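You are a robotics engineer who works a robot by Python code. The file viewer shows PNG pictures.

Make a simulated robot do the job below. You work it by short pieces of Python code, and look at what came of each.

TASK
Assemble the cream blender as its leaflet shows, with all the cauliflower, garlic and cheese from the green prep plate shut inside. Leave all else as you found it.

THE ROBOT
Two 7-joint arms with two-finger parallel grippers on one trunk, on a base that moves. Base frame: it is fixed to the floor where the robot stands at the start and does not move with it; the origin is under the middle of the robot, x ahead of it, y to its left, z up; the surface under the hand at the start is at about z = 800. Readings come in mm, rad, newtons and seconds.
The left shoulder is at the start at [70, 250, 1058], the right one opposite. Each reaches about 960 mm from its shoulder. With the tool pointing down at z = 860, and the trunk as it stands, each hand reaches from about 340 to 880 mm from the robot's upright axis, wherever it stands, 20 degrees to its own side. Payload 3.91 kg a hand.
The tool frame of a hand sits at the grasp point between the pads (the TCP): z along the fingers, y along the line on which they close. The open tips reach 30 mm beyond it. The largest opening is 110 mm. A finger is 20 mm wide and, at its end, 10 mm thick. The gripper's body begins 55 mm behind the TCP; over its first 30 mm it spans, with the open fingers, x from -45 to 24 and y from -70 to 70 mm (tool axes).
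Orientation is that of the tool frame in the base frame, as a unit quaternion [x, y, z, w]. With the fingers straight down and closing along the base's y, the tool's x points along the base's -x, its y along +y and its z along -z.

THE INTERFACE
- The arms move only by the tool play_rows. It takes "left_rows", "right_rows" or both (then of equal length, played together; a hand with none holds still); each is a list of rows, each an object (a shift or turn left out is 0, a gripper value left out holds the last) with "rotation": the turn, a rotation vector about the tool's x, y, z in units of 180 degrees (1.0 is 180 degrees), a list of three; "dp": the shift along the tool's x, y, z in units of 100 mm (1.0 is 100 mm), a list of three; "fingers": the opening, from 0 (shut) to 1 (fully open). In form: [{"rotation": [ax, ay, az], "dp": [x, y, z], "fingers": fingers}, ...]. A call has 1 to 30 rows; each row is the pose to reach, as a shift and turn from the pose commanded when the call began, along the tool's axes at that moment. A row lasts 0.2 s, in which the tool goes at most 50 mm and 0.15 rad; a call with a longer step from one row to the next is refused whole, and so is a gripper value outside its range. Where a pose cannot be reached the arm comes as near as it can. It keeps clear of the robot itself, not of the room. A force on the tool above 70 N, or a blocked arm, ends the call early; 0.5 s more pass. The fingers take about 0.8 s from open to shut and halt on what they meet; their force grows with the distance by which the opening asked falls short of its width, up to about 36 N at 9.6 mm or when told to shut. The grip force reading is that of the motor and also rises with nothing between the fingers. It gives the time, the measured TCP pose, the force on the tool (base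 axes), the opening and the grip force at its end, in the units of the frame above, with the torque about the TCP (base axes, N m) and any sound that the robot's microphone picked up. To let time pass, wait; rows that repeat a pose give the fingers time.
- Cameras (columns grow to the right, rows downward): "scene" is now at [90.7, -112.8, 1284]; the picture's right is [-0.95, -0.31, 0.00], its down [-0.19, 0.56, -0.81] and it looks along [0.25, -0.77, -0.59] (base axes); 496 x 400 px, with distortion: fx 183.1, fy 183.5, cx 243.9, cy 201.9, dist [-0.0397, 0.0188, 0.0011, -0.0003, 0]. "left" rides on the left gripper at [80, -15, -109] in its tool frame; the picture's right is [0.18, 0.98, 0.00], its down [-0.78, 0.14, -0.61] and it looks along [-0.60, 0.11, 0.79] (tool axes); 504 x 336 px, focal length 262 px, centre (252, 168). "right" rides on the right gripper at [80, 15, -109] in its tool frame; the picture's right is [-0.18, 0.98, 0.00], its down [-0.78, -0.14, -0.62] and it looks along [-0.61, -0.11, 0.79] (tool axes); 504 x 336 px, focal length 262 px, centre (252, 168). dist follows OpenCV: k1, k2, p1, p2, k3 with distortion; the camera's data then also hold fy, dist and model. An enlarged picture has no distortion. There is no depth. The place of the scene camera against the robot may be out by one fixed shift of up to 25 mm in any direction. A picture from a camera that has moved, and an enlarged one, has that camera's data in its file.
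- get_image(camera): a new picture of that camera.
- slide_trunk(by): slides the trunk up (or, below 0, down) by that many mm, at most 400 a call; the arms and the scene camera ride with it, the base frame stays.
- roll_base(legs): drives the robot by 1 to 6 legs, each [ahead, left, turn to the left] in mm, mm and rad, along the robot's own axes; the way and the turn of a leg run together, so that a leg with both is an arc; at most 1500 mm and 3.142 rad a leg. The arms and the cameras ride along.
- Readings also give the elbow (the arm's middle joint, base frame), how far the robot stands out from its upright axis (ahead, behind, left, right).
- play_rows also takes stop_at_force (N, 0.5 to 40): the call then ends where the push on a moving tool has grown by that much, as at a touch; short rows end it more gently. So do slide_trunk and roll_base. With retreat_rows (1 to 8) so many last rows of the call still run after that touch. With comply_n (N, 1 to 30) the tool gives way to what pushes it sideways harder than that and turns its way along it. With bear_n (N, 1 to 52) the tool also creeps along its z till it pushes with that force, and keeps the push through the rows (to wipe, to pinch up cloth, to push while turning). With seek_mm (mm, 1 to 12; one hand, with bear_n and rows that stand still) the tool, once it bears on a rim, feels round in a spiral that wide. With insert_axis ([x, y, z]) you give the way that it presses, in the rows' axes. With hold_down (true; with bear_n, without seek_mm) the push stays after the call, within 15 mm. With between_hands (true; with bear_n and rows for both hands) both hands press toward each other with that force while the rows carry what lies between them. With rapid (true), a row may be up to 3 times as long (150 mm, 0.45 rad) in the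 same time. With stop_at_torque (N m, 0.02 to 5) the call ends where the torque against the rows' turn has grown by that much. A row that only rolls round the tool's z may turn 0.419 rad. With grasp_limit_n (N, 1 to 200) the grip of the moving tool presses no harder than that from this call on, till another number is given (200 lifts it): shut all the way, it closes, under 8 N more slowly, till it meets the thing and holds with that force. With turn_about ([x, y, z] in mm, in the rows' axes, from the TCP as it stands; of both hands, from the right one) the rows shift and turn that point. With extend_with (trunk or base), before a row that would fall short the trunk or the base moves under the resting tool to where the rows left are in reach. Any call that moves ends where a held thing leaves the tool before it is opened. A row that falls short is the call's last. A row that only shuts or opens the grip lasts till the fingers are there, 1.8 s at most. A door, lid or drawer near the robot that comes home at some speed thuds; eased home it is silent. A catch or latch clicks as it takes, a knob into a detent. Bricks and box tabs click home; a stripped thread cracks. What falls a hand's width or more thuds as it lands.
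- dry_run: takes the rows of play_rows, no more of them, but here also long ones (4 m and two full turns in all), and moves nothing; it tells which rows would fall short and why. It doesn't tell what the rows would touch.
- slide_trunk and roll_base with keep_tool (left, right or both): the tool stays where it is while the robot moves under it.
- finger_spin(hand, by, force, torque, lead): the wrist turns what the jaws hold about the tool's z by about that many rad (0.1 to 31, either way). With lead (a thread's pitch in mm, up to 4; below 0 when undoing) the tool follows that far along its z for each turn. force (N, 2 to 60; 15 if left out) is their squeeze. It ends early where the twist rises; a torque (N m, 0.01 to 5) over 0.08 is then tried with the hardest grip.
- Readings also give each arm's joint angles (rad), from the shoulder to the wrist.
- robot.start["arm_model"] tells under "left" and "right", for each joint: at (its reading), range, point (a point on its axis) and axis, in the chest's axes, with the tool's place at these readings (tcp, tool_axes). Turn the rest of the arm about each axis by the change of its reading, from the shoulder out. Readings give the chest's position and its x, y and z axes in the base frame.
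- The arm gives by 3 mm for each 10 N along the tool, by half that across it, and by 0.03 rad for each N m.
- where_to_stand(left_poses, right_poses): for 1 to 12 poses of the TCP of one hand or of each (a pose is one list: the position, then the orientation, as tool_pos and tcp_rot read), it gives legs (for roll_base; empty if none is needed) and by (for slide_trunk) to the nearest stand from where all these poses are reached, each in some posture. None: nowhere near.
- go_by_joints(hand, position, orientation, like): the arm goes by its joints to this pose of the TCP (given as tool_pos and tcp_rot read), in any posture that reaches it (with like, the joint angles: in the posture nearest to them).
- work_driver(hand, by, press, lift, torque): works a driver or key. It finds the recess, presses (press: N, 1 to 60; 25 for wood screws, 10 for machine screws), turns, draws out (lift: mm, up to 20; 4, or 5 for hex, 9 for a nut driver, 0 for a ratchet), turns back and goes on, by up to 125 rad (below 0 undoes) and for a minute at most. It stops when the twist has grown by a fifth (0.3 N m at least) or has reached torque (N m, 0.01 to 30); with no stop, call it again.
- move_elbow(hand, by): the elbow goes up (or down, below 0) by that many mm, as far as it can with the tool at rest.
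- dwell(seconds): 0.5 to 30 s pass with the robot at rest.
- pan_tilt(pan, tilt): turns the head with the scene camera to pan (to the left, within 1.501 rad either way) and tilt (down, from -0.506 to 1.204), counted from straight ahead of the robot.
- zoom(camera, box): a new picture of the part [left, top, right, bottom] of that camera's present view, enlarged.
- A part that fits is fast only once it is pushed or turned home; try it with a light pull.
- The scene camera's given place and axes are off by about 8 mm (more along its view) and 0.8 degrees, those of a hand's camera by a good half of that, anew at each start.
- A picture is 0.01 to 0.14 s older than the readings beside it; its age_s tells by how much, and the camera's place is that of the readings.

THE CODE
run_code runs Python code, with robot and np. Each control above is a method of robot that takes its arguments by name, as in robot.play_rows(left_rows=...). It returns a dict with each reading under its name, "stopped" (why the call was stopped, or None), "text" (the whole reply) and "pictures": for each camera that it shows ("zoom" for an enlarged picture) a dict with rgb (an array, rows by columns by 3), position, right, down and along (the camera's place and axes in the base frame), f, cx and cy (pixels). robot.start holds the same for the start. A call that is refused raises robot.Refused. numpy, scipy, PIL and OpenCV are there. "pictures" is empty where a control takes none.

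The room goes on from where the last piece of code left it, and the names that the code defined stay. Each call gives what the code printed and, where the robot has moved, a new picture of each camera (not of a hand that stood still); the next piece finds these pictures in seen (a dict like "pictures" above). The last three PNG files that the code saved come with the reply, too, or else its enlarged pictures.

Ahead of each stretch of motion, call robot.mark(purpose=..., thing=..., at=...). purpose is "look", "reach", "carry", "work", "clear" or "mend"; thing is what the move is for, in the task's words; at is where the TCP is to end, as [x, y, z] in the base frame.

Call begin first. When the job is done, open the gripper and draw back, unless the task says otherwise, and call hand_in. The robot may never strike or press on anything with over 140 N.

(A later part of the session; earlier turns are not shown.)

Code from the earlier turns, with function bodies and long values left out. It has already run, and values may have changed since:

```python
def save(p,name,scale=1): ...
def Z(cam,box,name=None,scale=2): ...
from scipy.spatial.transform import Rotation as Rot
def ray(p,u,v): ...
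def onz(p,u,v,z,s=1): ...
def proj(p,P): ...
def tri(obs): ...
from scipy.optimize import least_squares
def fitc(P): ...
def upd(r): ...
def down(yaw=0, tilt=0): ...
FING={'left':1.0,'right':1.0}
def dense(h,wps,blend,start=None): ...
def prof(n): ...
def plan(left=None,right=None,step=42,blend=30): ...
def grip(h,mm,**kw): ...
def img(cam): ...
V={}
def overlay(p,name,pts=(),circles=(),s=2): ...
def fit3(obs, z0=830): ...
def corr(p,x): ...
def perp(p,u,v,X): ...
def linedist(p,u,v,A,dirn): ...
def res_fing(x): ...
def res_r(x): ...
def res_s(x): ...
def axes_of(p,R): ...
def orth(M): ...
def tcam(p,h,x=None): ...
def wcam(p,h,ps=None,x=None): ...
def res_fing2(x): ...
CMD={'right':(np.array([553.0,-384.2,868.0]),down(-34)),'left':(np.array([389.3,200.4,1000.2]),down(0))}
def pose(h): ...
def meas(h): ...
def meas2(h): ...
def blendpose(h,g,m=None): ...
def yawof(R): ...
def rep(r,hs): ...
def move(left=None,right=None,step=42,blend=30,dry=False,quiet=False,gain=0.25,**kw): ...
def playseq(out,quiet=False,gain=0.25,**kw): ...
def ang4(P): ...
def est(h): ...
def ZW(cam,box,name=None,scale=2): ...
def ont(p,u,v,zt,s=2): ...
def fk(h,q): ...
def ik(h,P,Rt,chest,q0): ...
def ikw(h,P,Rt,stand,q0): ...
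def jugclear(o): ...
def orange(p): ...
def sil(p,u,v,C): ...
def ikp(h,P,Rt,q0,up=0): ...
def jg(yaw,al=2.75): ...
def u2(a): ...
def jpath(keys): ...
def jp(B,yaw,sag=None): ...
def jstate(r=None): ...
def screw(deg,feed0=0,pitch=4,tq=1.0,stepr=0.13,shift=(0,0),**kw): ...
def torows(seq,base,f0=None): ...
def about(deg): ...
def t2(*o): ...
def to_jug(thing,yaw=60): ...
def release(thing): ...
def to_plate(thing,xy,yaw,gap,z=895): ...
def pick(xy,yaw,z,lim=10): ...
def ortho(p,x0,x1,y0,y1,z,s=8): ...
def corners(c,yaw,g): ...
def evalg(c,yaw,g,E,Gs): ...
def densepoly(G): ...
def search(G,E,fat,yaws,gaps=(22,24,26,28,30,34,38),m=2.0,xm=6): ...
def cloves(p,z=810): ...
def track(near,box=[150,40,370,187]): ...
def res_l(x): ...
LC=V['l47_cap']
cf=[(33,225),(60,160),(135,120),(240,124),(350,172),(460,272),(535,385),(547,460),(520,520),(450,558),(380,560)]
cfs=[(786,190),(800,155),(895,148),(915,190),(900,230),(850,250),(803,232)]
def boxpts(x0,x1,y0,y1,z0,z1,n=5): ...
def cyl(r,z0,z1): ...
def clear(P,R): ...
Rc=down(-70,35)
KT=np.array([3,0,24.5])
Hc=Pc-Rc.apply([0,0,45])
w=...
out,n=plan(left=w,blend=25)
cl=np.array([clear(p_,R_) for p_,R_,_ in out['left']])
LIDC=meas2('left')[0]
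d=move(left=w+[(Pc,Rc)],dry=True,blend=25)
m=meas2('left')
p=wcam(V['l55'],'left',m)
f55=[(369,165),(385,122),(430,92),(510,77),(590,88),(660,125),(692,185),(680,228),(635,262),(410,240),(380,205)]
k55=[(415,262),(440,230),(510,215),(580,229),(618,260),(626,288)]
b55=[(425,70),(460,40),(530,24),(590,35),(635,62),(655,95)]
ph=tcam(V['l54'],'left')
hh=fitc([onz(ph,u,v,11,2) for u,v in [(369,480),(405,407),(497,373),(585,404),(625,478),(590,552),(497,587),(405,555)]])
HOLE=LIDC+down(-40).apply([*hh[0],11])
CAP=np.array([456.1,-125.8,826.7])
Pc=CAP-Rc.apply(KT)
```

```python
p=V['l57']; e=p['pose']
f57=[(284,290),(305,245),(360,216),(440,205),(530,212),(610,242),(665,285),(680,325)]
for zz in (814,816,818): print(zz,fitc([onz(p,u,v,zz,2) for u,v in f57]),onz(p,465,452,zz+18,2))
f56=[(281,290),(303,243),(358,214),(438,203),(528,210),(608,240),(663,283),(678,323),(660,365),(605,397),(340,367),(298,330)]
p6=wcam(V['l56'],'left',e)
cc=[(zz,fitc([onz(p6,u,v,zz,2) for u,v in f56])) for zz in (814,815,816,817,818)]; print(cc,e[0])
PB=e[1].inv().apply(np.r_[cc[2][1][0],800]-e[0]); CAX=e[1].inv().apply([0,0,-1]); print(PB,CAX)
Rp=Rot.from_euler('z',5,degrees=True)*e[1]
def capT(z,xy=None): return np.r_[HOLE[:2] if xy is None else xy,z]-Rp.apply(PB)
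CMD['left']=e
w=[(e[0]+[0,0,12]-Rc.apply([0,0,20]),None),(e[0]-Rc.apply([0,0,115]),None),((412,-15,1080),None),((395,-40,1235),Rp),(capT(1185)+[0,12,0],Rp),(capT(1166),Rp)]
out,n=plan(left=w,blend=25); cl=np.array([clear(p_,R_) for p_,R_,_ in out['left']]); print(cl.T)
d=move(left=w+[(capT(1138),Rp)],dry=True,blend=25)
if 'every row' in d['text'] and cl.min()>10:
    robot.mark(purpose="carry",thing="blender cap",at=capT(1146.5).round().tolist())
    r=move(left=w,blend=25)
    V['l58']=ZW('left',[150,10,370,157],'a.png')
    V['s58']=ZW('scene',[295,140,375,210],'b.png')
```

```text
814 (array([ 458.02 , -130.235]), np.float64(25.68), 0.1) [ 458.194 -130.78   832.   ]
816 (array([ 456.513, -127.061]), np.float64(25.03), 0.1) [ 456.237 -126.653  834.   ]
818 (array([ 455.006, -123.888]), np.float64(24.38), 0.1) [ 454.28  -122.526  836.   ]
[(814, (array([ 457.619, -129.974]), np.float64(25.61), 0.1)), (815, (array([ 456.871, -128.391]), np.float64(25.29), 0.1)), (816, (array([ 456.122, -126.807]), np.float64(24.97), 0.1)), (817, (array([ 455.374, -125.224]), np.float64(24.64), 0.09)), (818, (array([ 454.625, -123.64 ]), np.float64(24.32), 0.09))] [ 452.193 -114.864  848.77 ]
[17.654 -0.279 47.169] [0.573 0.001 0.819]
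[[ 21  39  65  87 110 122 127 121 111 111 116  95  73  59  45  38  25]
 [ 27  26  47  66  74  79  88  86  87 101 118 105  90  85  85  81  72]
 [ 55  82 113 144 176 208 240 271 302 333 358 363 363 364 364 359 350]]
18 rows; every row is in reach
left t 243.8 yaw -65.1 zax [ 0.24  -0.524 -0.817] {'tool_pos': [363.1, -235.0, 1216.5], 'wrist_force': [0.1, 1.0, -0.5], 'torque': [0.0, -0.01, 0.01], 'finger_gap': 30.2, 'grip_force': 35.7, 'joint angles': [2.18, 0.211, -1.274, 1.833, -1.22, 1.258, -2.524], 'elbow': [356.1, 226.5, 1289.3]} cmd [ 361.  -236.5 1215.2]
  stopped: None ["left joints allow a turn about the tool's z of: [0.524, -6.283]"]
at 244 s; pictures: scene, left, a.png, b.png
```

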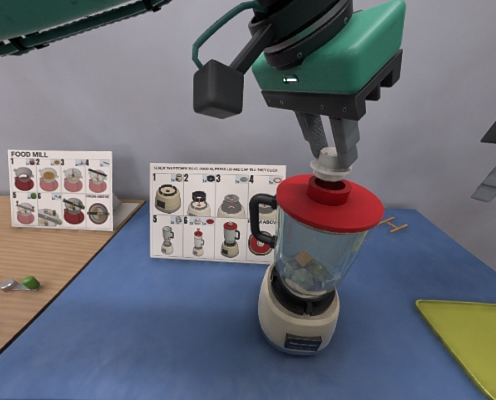

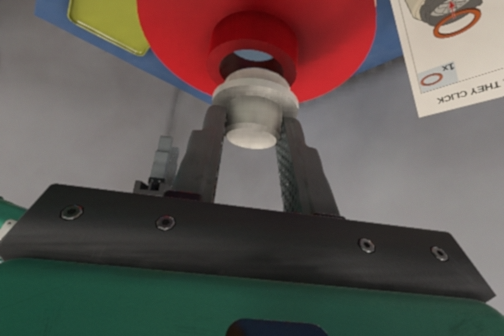

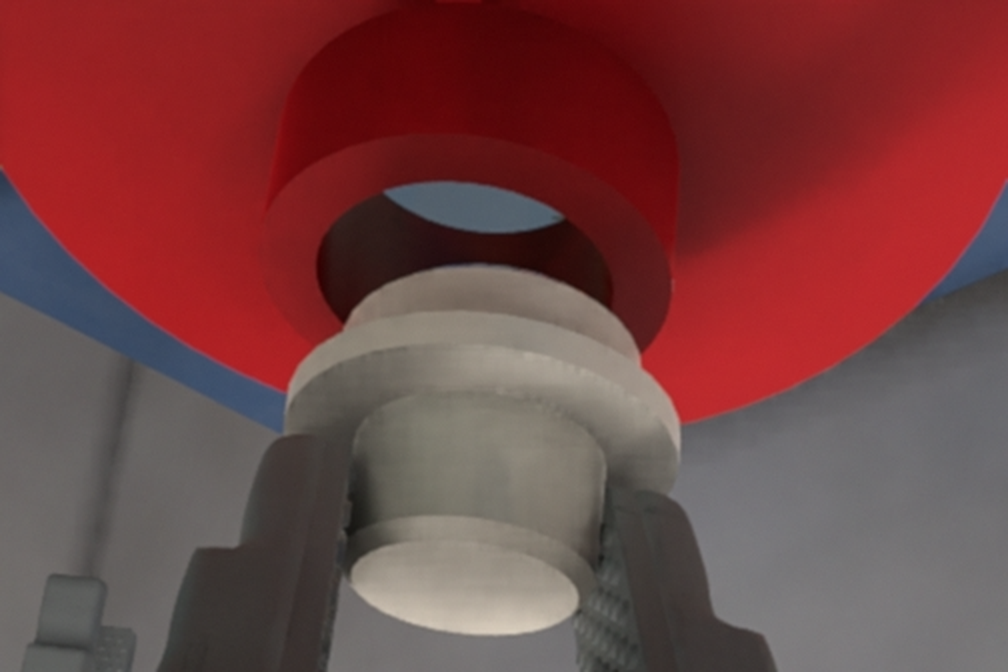

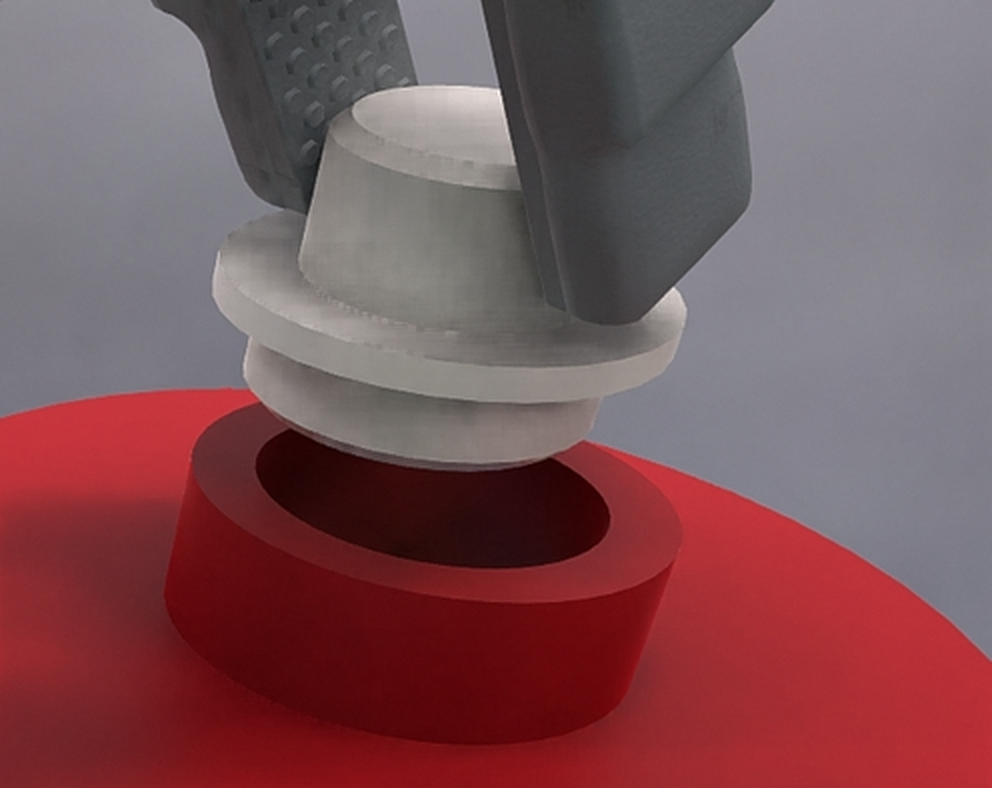

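```python
m=meas2('left'); p=wcam(V['l58'],'left',m); q=V['s58']; print(m[0],m[1].apply(CAX))
def fitr(pic,pts,r,z0):
    s=least_squares(lambda x:[np.linalg.norm(onz(pic,u,v,x[2],2)[:2]-x[:2])-r for u,v in pts],[366,-249,z0]); return s.x
hi=[(316,268),(333,226),(385,192),(450,181),(520,192),(575,224),(607,268),(612,300),(325,300)]
ho=[(262,245),(280,192),(340,150),(440,133),(540,152),(620,200),(665,260),(670,310),(650,345),(275,305),(305,343)]
fh=[(284,428),(305,383),(360,354),(440,343),(530,350),(610,380),(665,423),(680,463)]
si=[(255,465),(270,438),(290,428),(285,505),(360,545),(480,568),(560,562),(600,540),(610,515),(590,480),(555,459)]
so=[(191,460),(210,425),(255,404),(220,510),(320,567),(430,595),(530,603),(630,590),(675,558),(683,530),(660,485),(590,443)]
sf=[(217,252),(240,226),(285,209),(240,290),(320,331),(420,357),(540,367),(630,358),(675,338),(688,312),(675,285)]
Hh=(fitr(p,hi,20,1158)+fitr(p,ho,27.9,1158))/2; Ch=fitr(p,fh,25,1183); Hs=(fitr(q,si,20,1158)+fitr(q,so,27.9,1158))/2; Cs=fitr(q,sf,25,1183)
print(Hh,Ch,Hh-Ch,'|',Hs,Cs,Hs-Cs)
rows=[];b=[]
for pic,Hx,Cx in((p,Hh,Ch),(q,Hs,Cs)):
    d=Hx[:2]-pic['position'][:2]; d/=np.linalg.norm(d); n=np.array([-d[1],d[0]])
    rows+=[n/0.2,d/1.5]; b+=[(Hx-Cx)[:2]@n/0.2,(Hx-Cx)[:2]@d/1.5]
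OFF=np.linalg.lstsq(np.array(rows),np.array(b),rcond=None)[0]; print(OFF, 'by kinematics',HOLE-(m[0]+m[1].apply(PB)))
```

```text
[ 362.996 -234.097 1216.246] [ 0.001 -0.005 -1.   ]
[ 365.46  -250.566 1156.762] [ 368.368 -245.888 1183.633] [ -2.908  -4.678 -26.871] | [ 368.109 -253.257 1159.485] [ 368.974 -248.452 1186.551] [ -0.865  -4.805 -27.066]
[-3.473 -3.3  ] by kinematics [-2.811 -2.744 -8.991]
at 244 s; pictures: none, as the robot has not moved
```

```python
CMD['left']=m
P=m[0]+[-3.0,-3.6,0]
r=move(left=[(P+[0,0,-6],None),(P+[0,0,-25],None)],step=5,blend=2,stop_at_force=4)
print('down by',m[0][2]-meas2('left')[0][2])
V['l59']=ZW('left',[150,10,370,157],'a.png')
V['s59']=ZW('scene',[295,145,375,215],'b.png')
```

```text
left t 245.4 yaw -65.0 zax [ 0.243 -0.523 -0.817] {'tool_pos': [358.1, -238.7, 1207.4], 'wrist_force': [-0.9, 0.6, 0.3], 'torque': [0.01, -0.03, 0.02], 'finger_gap': 30.2, 'grip_force': 35.6, 'joint angles': [2.171, 0.204, -1.283, 1.854, -1.239, 1.244, -2.499], 'elbow': [358.1, 224.8, 1284.9]} cmd [ 358.5 -237.7 1206.3]
  stopped: stopped in row 5 (left hand): the force on the tool changed by as much as was asked; the commanded pose now lies on the row's line, as far along as the tool got ["left joints allow a turn about the tool's z of: [0.524, -6.283]", "stopped in row 5 (left hand): the force on the tool changed by as much as was asked; the commanded pose now lies on the row's line, as far along as the tool got"]
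down by 9.99497695411901
at 245 s; pictures: scene, left, a.png, b.png
```

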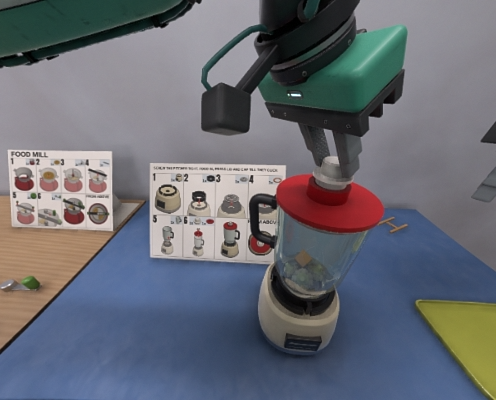

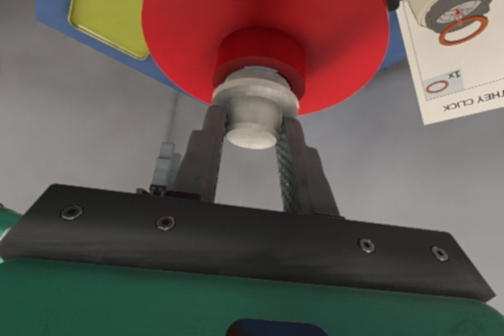

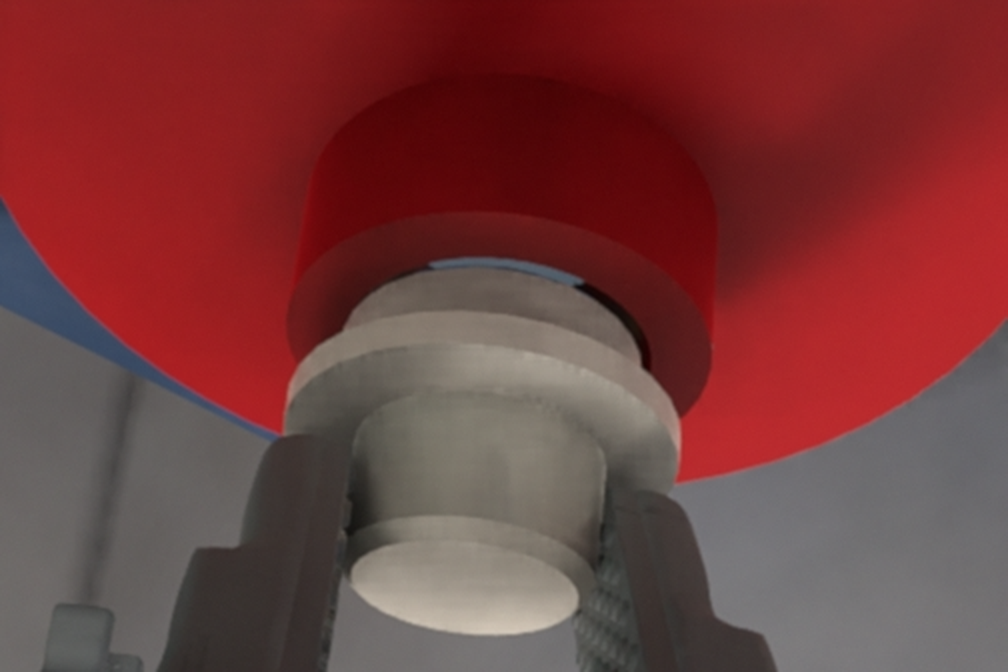

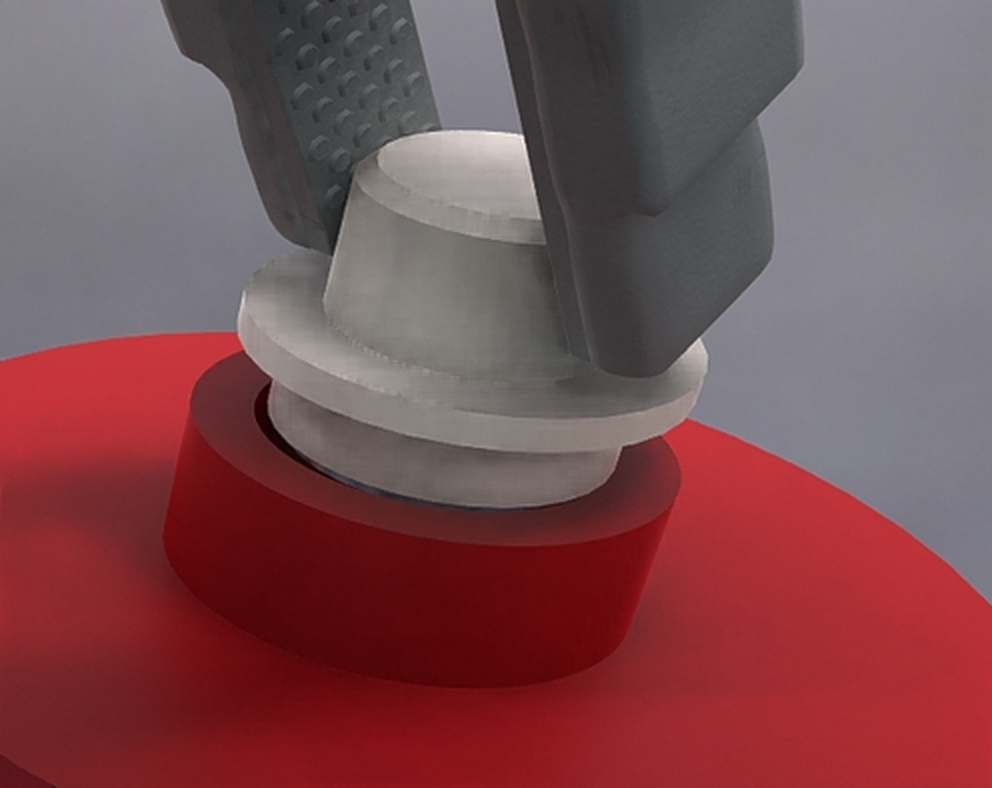

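```python
P=pose('left')[0]+[0.5,1.3,0]; z0=P[2]
r=move(left=[(P+[0,0,-0.3],None),(P+[0,0,-14],None)],step=3.5,blend=1,stop_at_force=6)
print('down by',z0-meas2('left')[0][2])
V['l60']=ZW('left',[150,10,370,157],'a.png')
V['s60']=ZW('scene',[295,145,375,215],'b.png')
```

```text
left t 246.7 yaw -65.1 zax [ 0.244 -0.522 -0.818] {'tool_pos': [357.5, -237.8, 1207.0], 'wrist_force': [0.8, 0.9, -0.6], 'torque': [0.04, -0.04, 0.05], 'finger_gap': 30.2, 'grip_force': 36.1, 'joint angles': [2.169, 0.204, -1.283, 1.857, -1.244, 1.244, -2.494], 'elbow': [358.1, 224.8, 1284.9]} cmd [ 358.7 -237.6 1205.8]
  stopped: stopped in row 4 (left hand): the force on the tool changed by as much as was asked; the commanded pose now lies on the row's line, as far along as the tool got ["left joints allow a turn about the tool's z of: [0.524, -6.283]", "stopped in row 4 (left hand): the force on the tool changed by as much as was asked; the commanded pose now lies on the row's line, as far along as the tool got"]
down by 0.4942832338874723
at 247 s; pictures: scene, a.png, b.png
```

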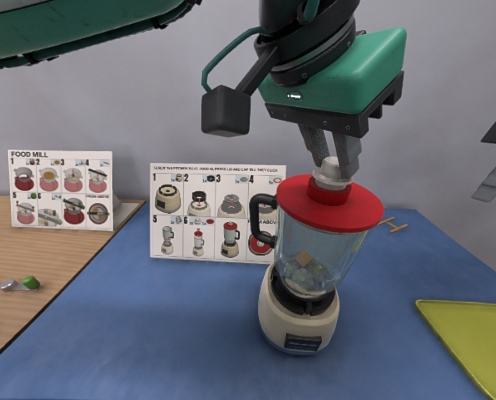

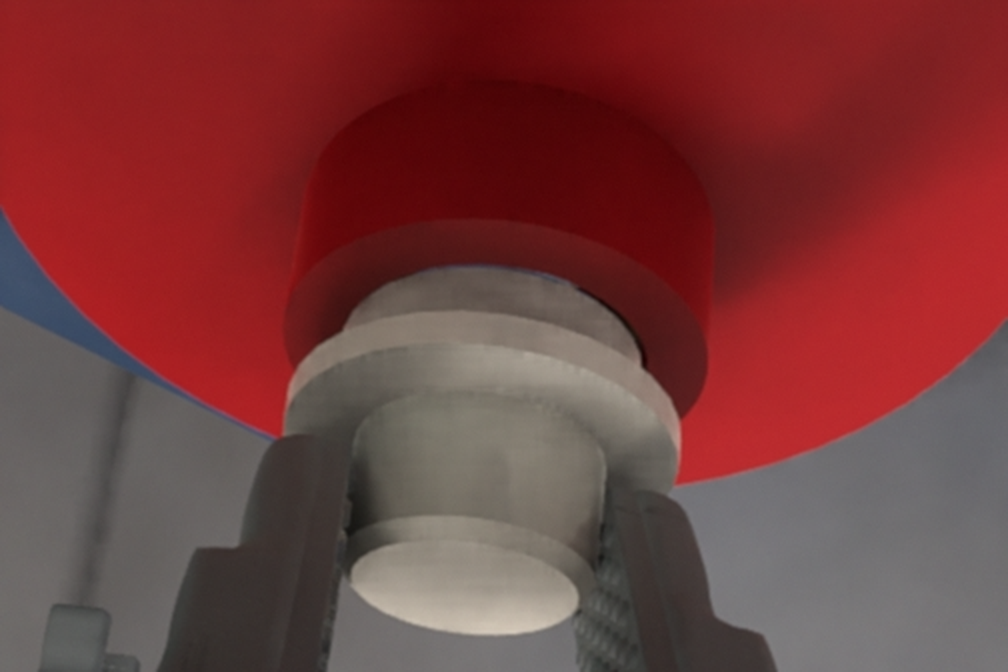

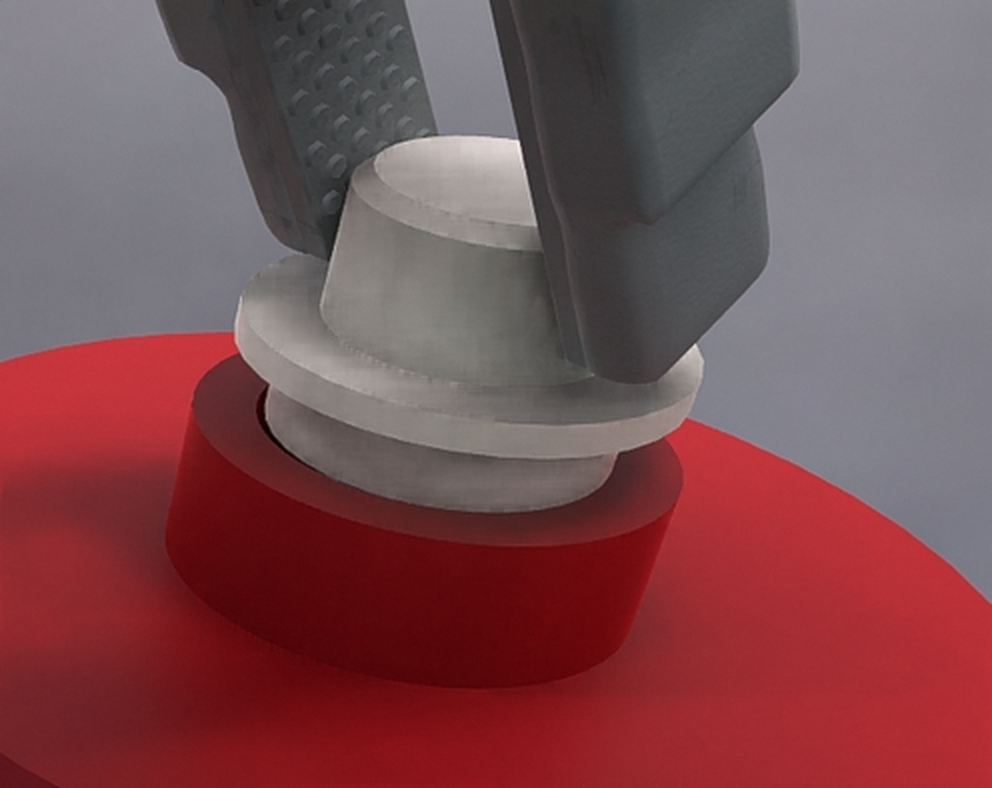

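```python
P=pose('left')[0]+[0.9,0.3,0]; z0=P[2]; R=pose('left')[1]
seq=[(P+[0,0,dz],R,0.0) for dz in (0.5,-0.5,-3,-6,-9,-12,-13.5)]
r=playseq({'left':seq},stop_at_force=7)
print('down by',z0-meas2('left')[0][2])
V['l61']=ZW('left',[150,10,370,157],'a.png')
V['s61']=ZW('scene',[295,145,375,215],'b.png')
```

```text
left t 248.7 yaw -65.1 zax [ 0.242 -0.524 -0.817] {'tool_pos': [359.9, -237.0, 1196.4], 'wrist_force': [-0.4, -0.5, 1.3], 'torque': [-0.07, 0.0, 0.01], 'finger_gap': 30.2, 'grip_force': 36.5, 'joint angles': [2.157, 0.208, -1.288, 1.876, -1.26, 1.232, -2.485], 'elbow': [362.1, 225.3, 1280.9]} cmd [ 359.9 -236.9 1195.9]
  stopped: stopped in row 7 (left hand): the force on the tool changed by as much as was asked; the commanded pose now lies on the row's line, as far along as the tool got ["left joints allow a turn about the tool's z of: [0.524, -6.283]", "stopped in row 7 (left hand): the force on the tool changed by as much as was asked; the commanded pose now lies on the row's line, as far along as the tool got"]
down by 9.839397050405978
at 249 s; pictures: scene, left, a.png, b.png
```

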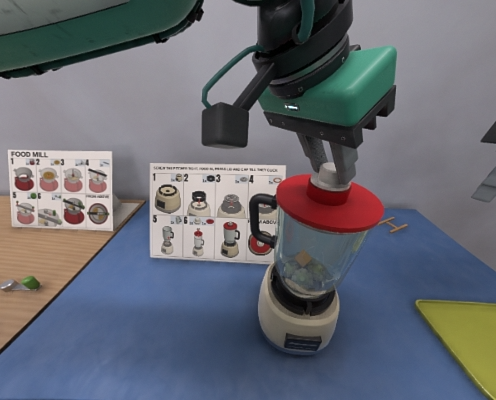

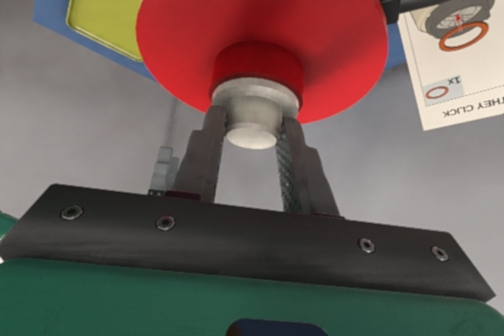

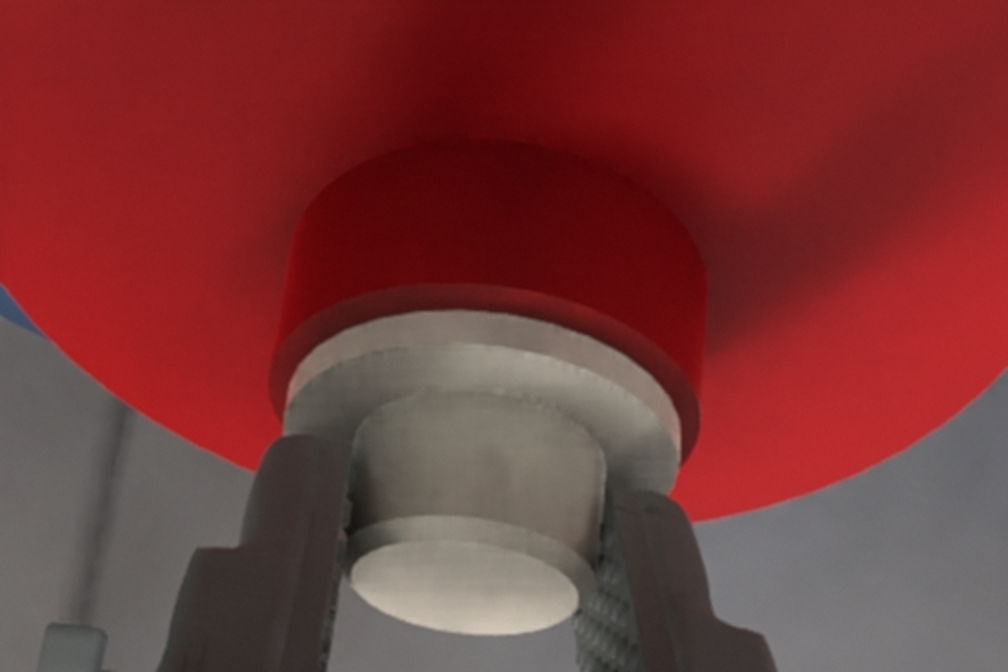

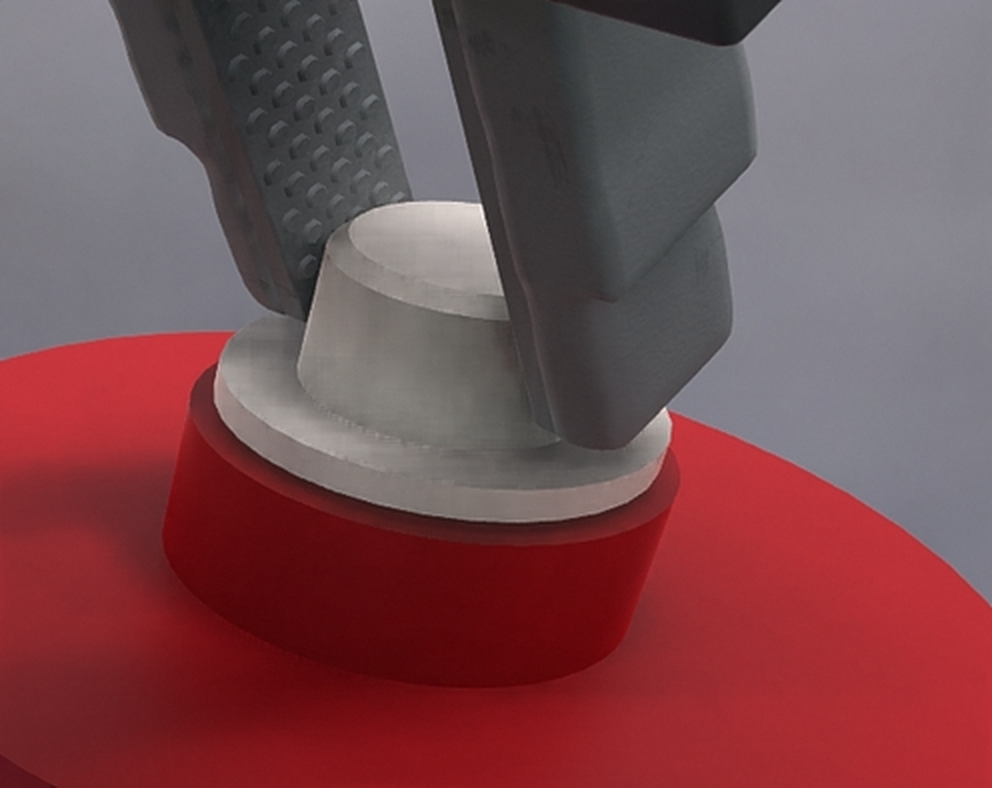

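```python
P=pose('left')[0]
robot.mark(purpose="work",thing="blender cap",at=(P+[0,0,-1]).round().tolist())
r=move(left=[(P+np.r_[2.2*u2(-65),-11],None)],step=2.2,stop_at_force=24)
V['s62']=ZW('scene',[295,145,375,215],'a.png')
if 'heard' in r['text']:
    P=pose('left')[0]
    r=move(left=[(P+np.r_[-0.4*u2(-65),2.0],None)],step=1.2)
    V['s63']=ZW('scene',[295,145,375,215],'b.png')
```

```text
left t 250.5 yaw -64.9 zax [ 0.249 -0.537 -0.806] {'tool_pos': [358.1, -237.2, 1195.9], 'wrist_force': [-1.0, 3.6, 24.0], 'torque': [-0.16, -0.06, 0.1], 'finger_gap': 30.2, 'grip_force': 36.6, 'joint angles': [2.15, 0.211, -1.292, 1.887, -1.278, 1.218, -2.473], 'elbow': [362.3, 225.5, 1273.4]} cmd [ 358.  -237.1 1195.2]
  stopped: None ["left joints allow a turn about the tool's z of: [0.524, -6.283]", 'heard: snap']
left t 251.4 yaw -64.9 zax [ 0.248 -0.534 -0.808] {'tool_pos': [358.1, -237.3, 1195.9], 'wrist_force': [0.3, 3.1, 19.1], 'torque': [-0.15, -0.09, 0.05], 'finger_gap': 30.2, 'grip_force': 36.5, 'joint angles': [2.152, 0.211, -1.29, 1.887, -1.278, 1.22, -2.473], 'elbow': [361.4, 227.3, 1281.0]} cmd [ 357.9 -236.9 1196.9]
  stopped: None ["left joints allow a turn about the tool's z of: [0.524, -6.283]"]
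at 251 s; pictures: scene, a.png, b.png
```

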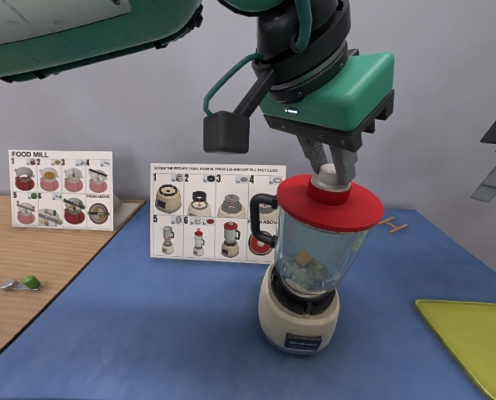

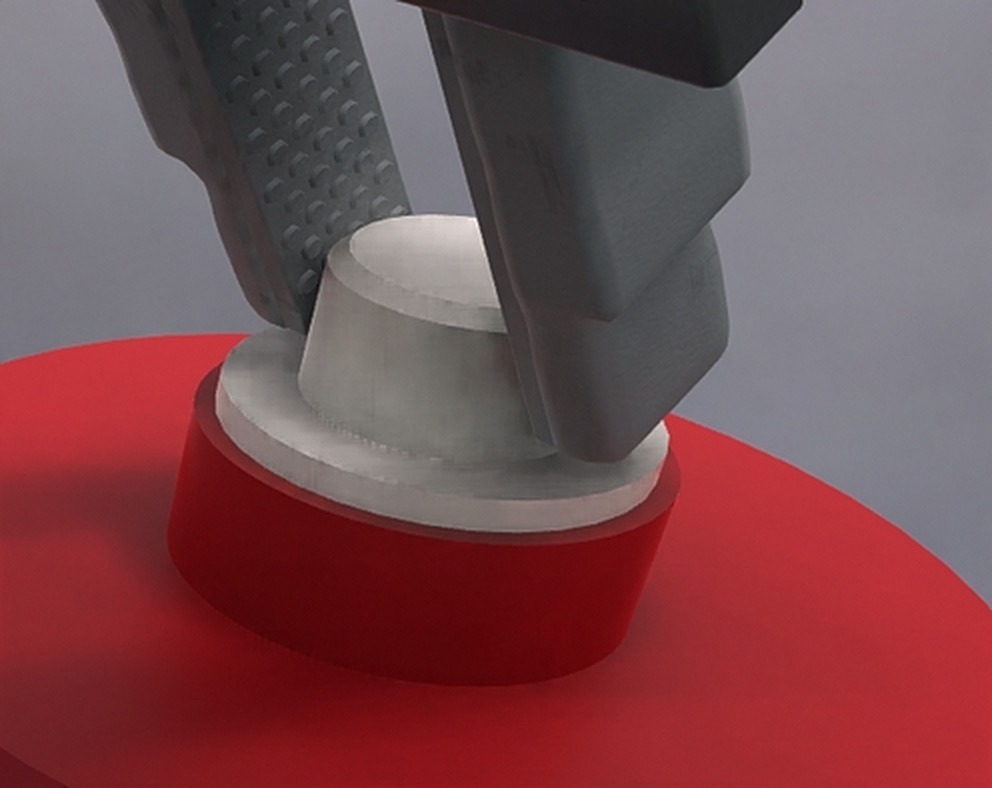

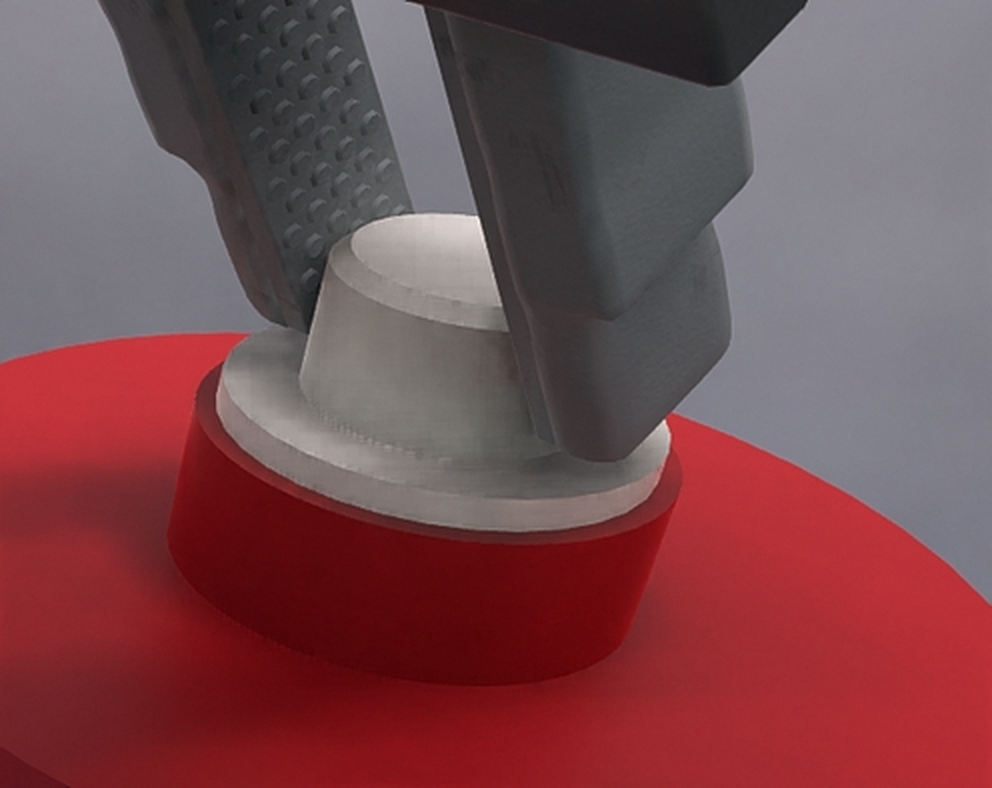

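```python
P=pose('left')[0]
r=move(left=[(P+np.r_[-1.8*u2(-65),9.0],None)],step=3)
print(meas2('left')[0])
V['s64']=ZW('scene',[295,145,375,215],'b.png')
```

```text
left t 252.5 yaw -64.9 zax [ 0.247 -0.527 -0.813] {'tool_pos': [358.5, -237.4, 1196.1], 'wrist_force': [-1.6, 0.6, -1.4], 'torque': [-0.14, -0.08, 0.02], 'finger_gap': 30.2, 'grip_force': 36.0, 'joint angles': [2.152, 0.209, -1.286, 1.881, -1.269, 1.23, -2.48], 'elbow': [363.5, 224.3, 1279.7]} cmd [ 358.7 -237.2 1194.8]
  stopped: None ["left joints allow a turn about the tool's z of: [0.524, -6.283]"]
[ 358.723 -237.248 1194.842]
at 253 s; pictures: scene, b.png
```

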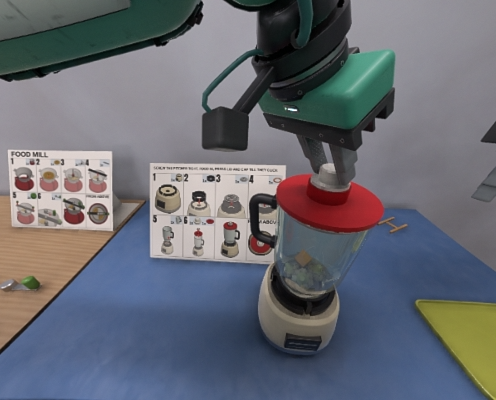

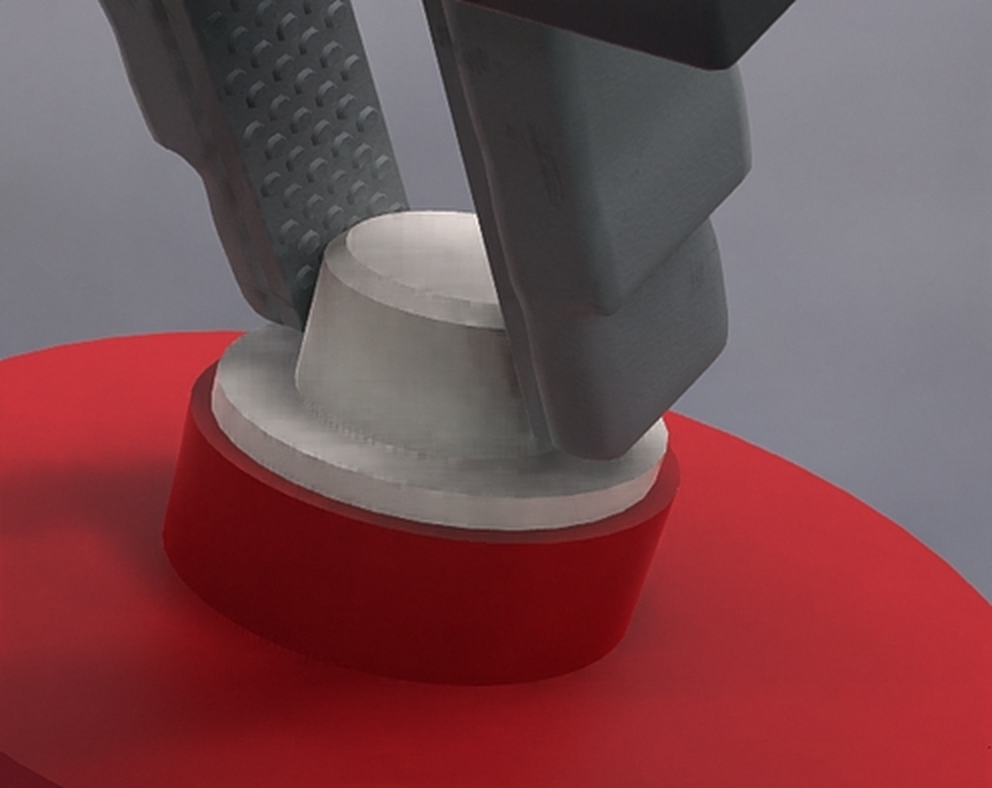

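```python
P=pose('left')[0]
r=move(left=[(P+[-0.3,0,1.2],None)],step=2)
if r['left_wrist_force'][2]<-2.2:
    robot.mark(purpose="clear",thing="blender cap",at=[390,60,1170])
    grip('left',60)
    P,R=pose('left')
    w=[(P+[0,0,15]-R.apply([0,0,40]),None,60),((385,-40,1235),down(-50,20),100),((390,70,1170),down(-35,12),110)]
    d=move(left=w,dry=True,blend=20)
    if 'every row' in d['text']: r=move(left=w,blend=20)
V['s65']=ZW('scene',[225,150,415,365],'a.png')
V['s65b']=ZW('scene',[265,240,345,320],'b.png')
V['r65']=ZW('right',[380,10,504,190],'c.png')
```

```text
left t 252.9 yaw -65.0 zax [ 0.243 -0.526 -0.815] {'tool_pos': [358.4, -237.4, 1196.1], 'wrist_force': [-1.2, 0.9, -3.3], 'torque': [-0.05, -0.07, 0.02], 'finger_gap': 30.2, 'grip_force': 36.1, 'joint angles': [2.154, 0.208, -1.286, 1.88, -1.267, 1.232, -2.48], 'elbow': [363.5, 224.3, 1279.7]} cmd [ 358.4 -237.3 1196.1]
  stopped: None ["left joints allow a turn about the tool's z of: [0.524, -6.283]"]
left t 253.4 yaw -65.0 zax [ 0.243 -0.526 -0.815] {'tool_pos': [356.6, -237.6, 1198.5], 'wrist_force': [0.2, 0.5, 0.1], 'torque': [0.05, -0.03, 0.01], 'finger_gap': 60.2, 'grip_force': 0.1, 'joint angles': [2.155, 0.208, -1.285, 1.876, -1.264, 1.237, -2.482], 'elbow': [362.1, 223.1, 1279.5]} cmd [ 358.4 -237.3 1196.1]
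  stopped: None ['left_mean force: [-0.1, 0.03, -1.37]', 'right_mean force: [-0.01, 0.01, -0.14]', "left joints allow a turn about the tool's z of: [0.524, -6.283]"]
11 rows; every row is in reach
left t 256.2 yaw -35.2 zax [ 0.17  -0.116 -0.979] {'tool_pos': [389.7, 70.7, 1171.0], 'wrist_force': [-0.5, 0.1, 0.2], 'torque': [0.01, -0.01, -0.04], 'finger_gap': 110.2, 'grip_force': 0.0, 'joint angles': [2.169, 0.796, -1.367, 2.039, -1.025, 1.745, -2.438], 'elbow': [264.2, 430.1, 1225.3]} cmd [ 389.9   70.2 1170.2]
  stopped: None ["left joints allow a turn about the tool's z of: [0.698, -5.76]"]
at 256 s; pictures: scene, left, a.png, b.png, c.png
```

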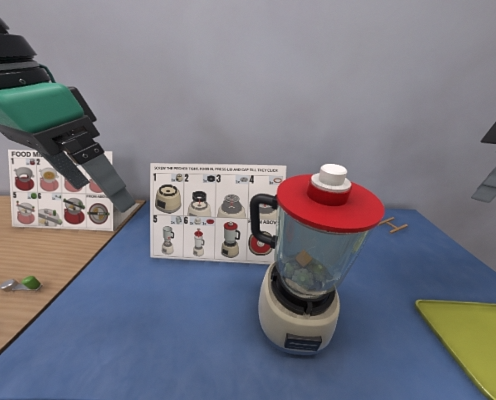

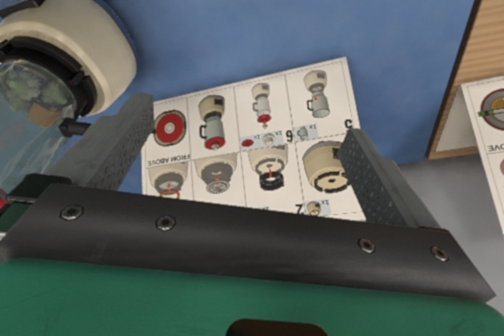

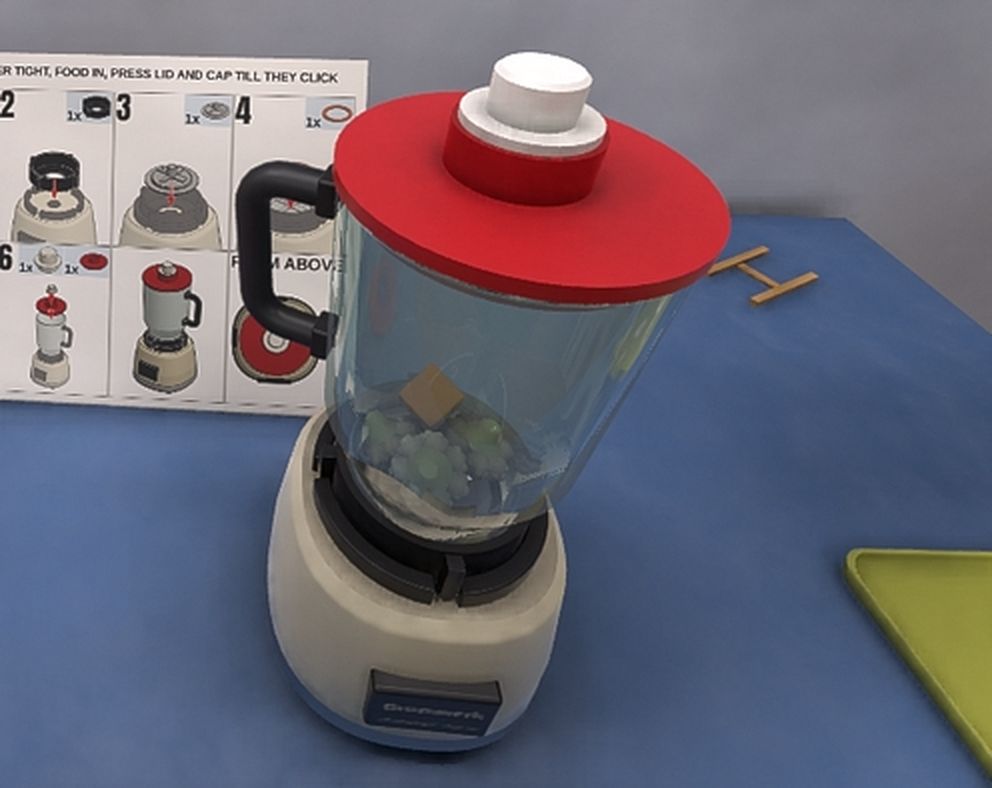

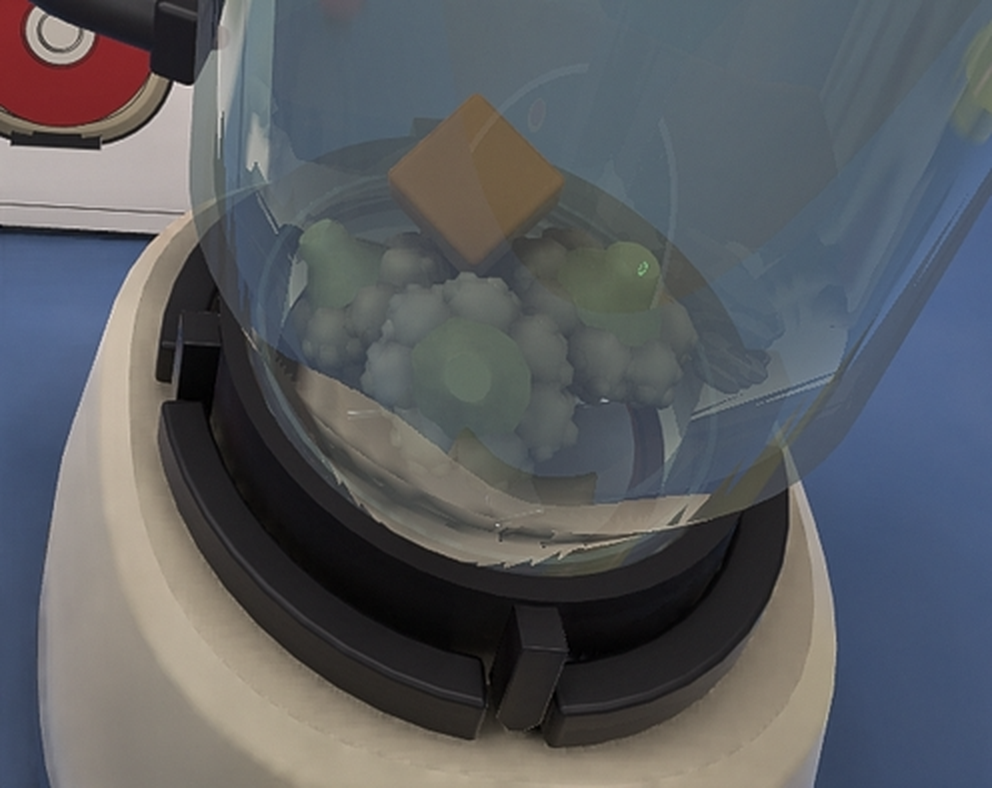

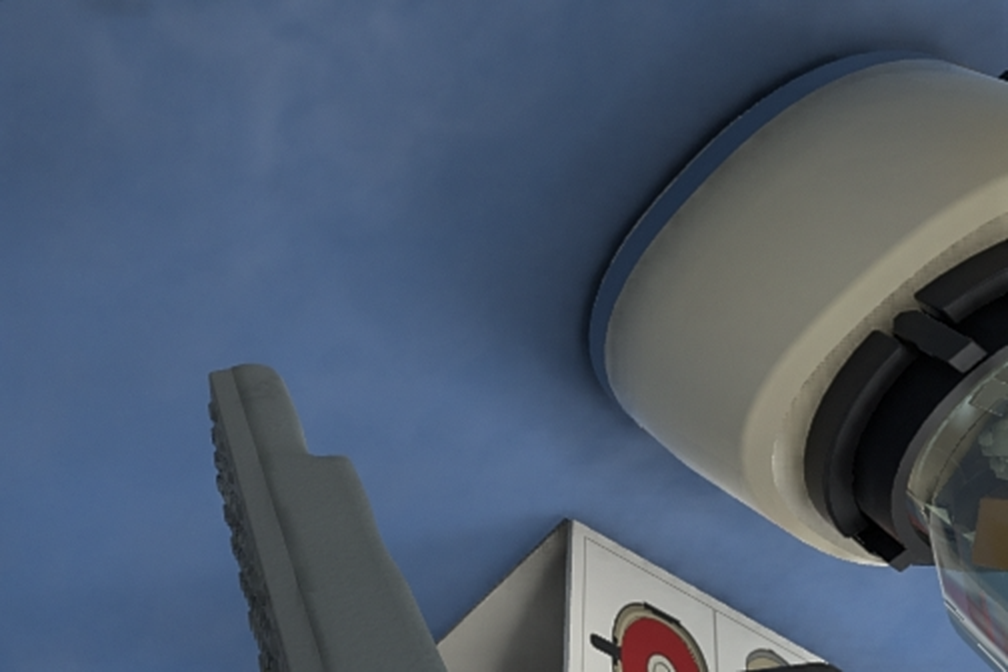

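Request:
hand_in()

```text
Handed in.
```

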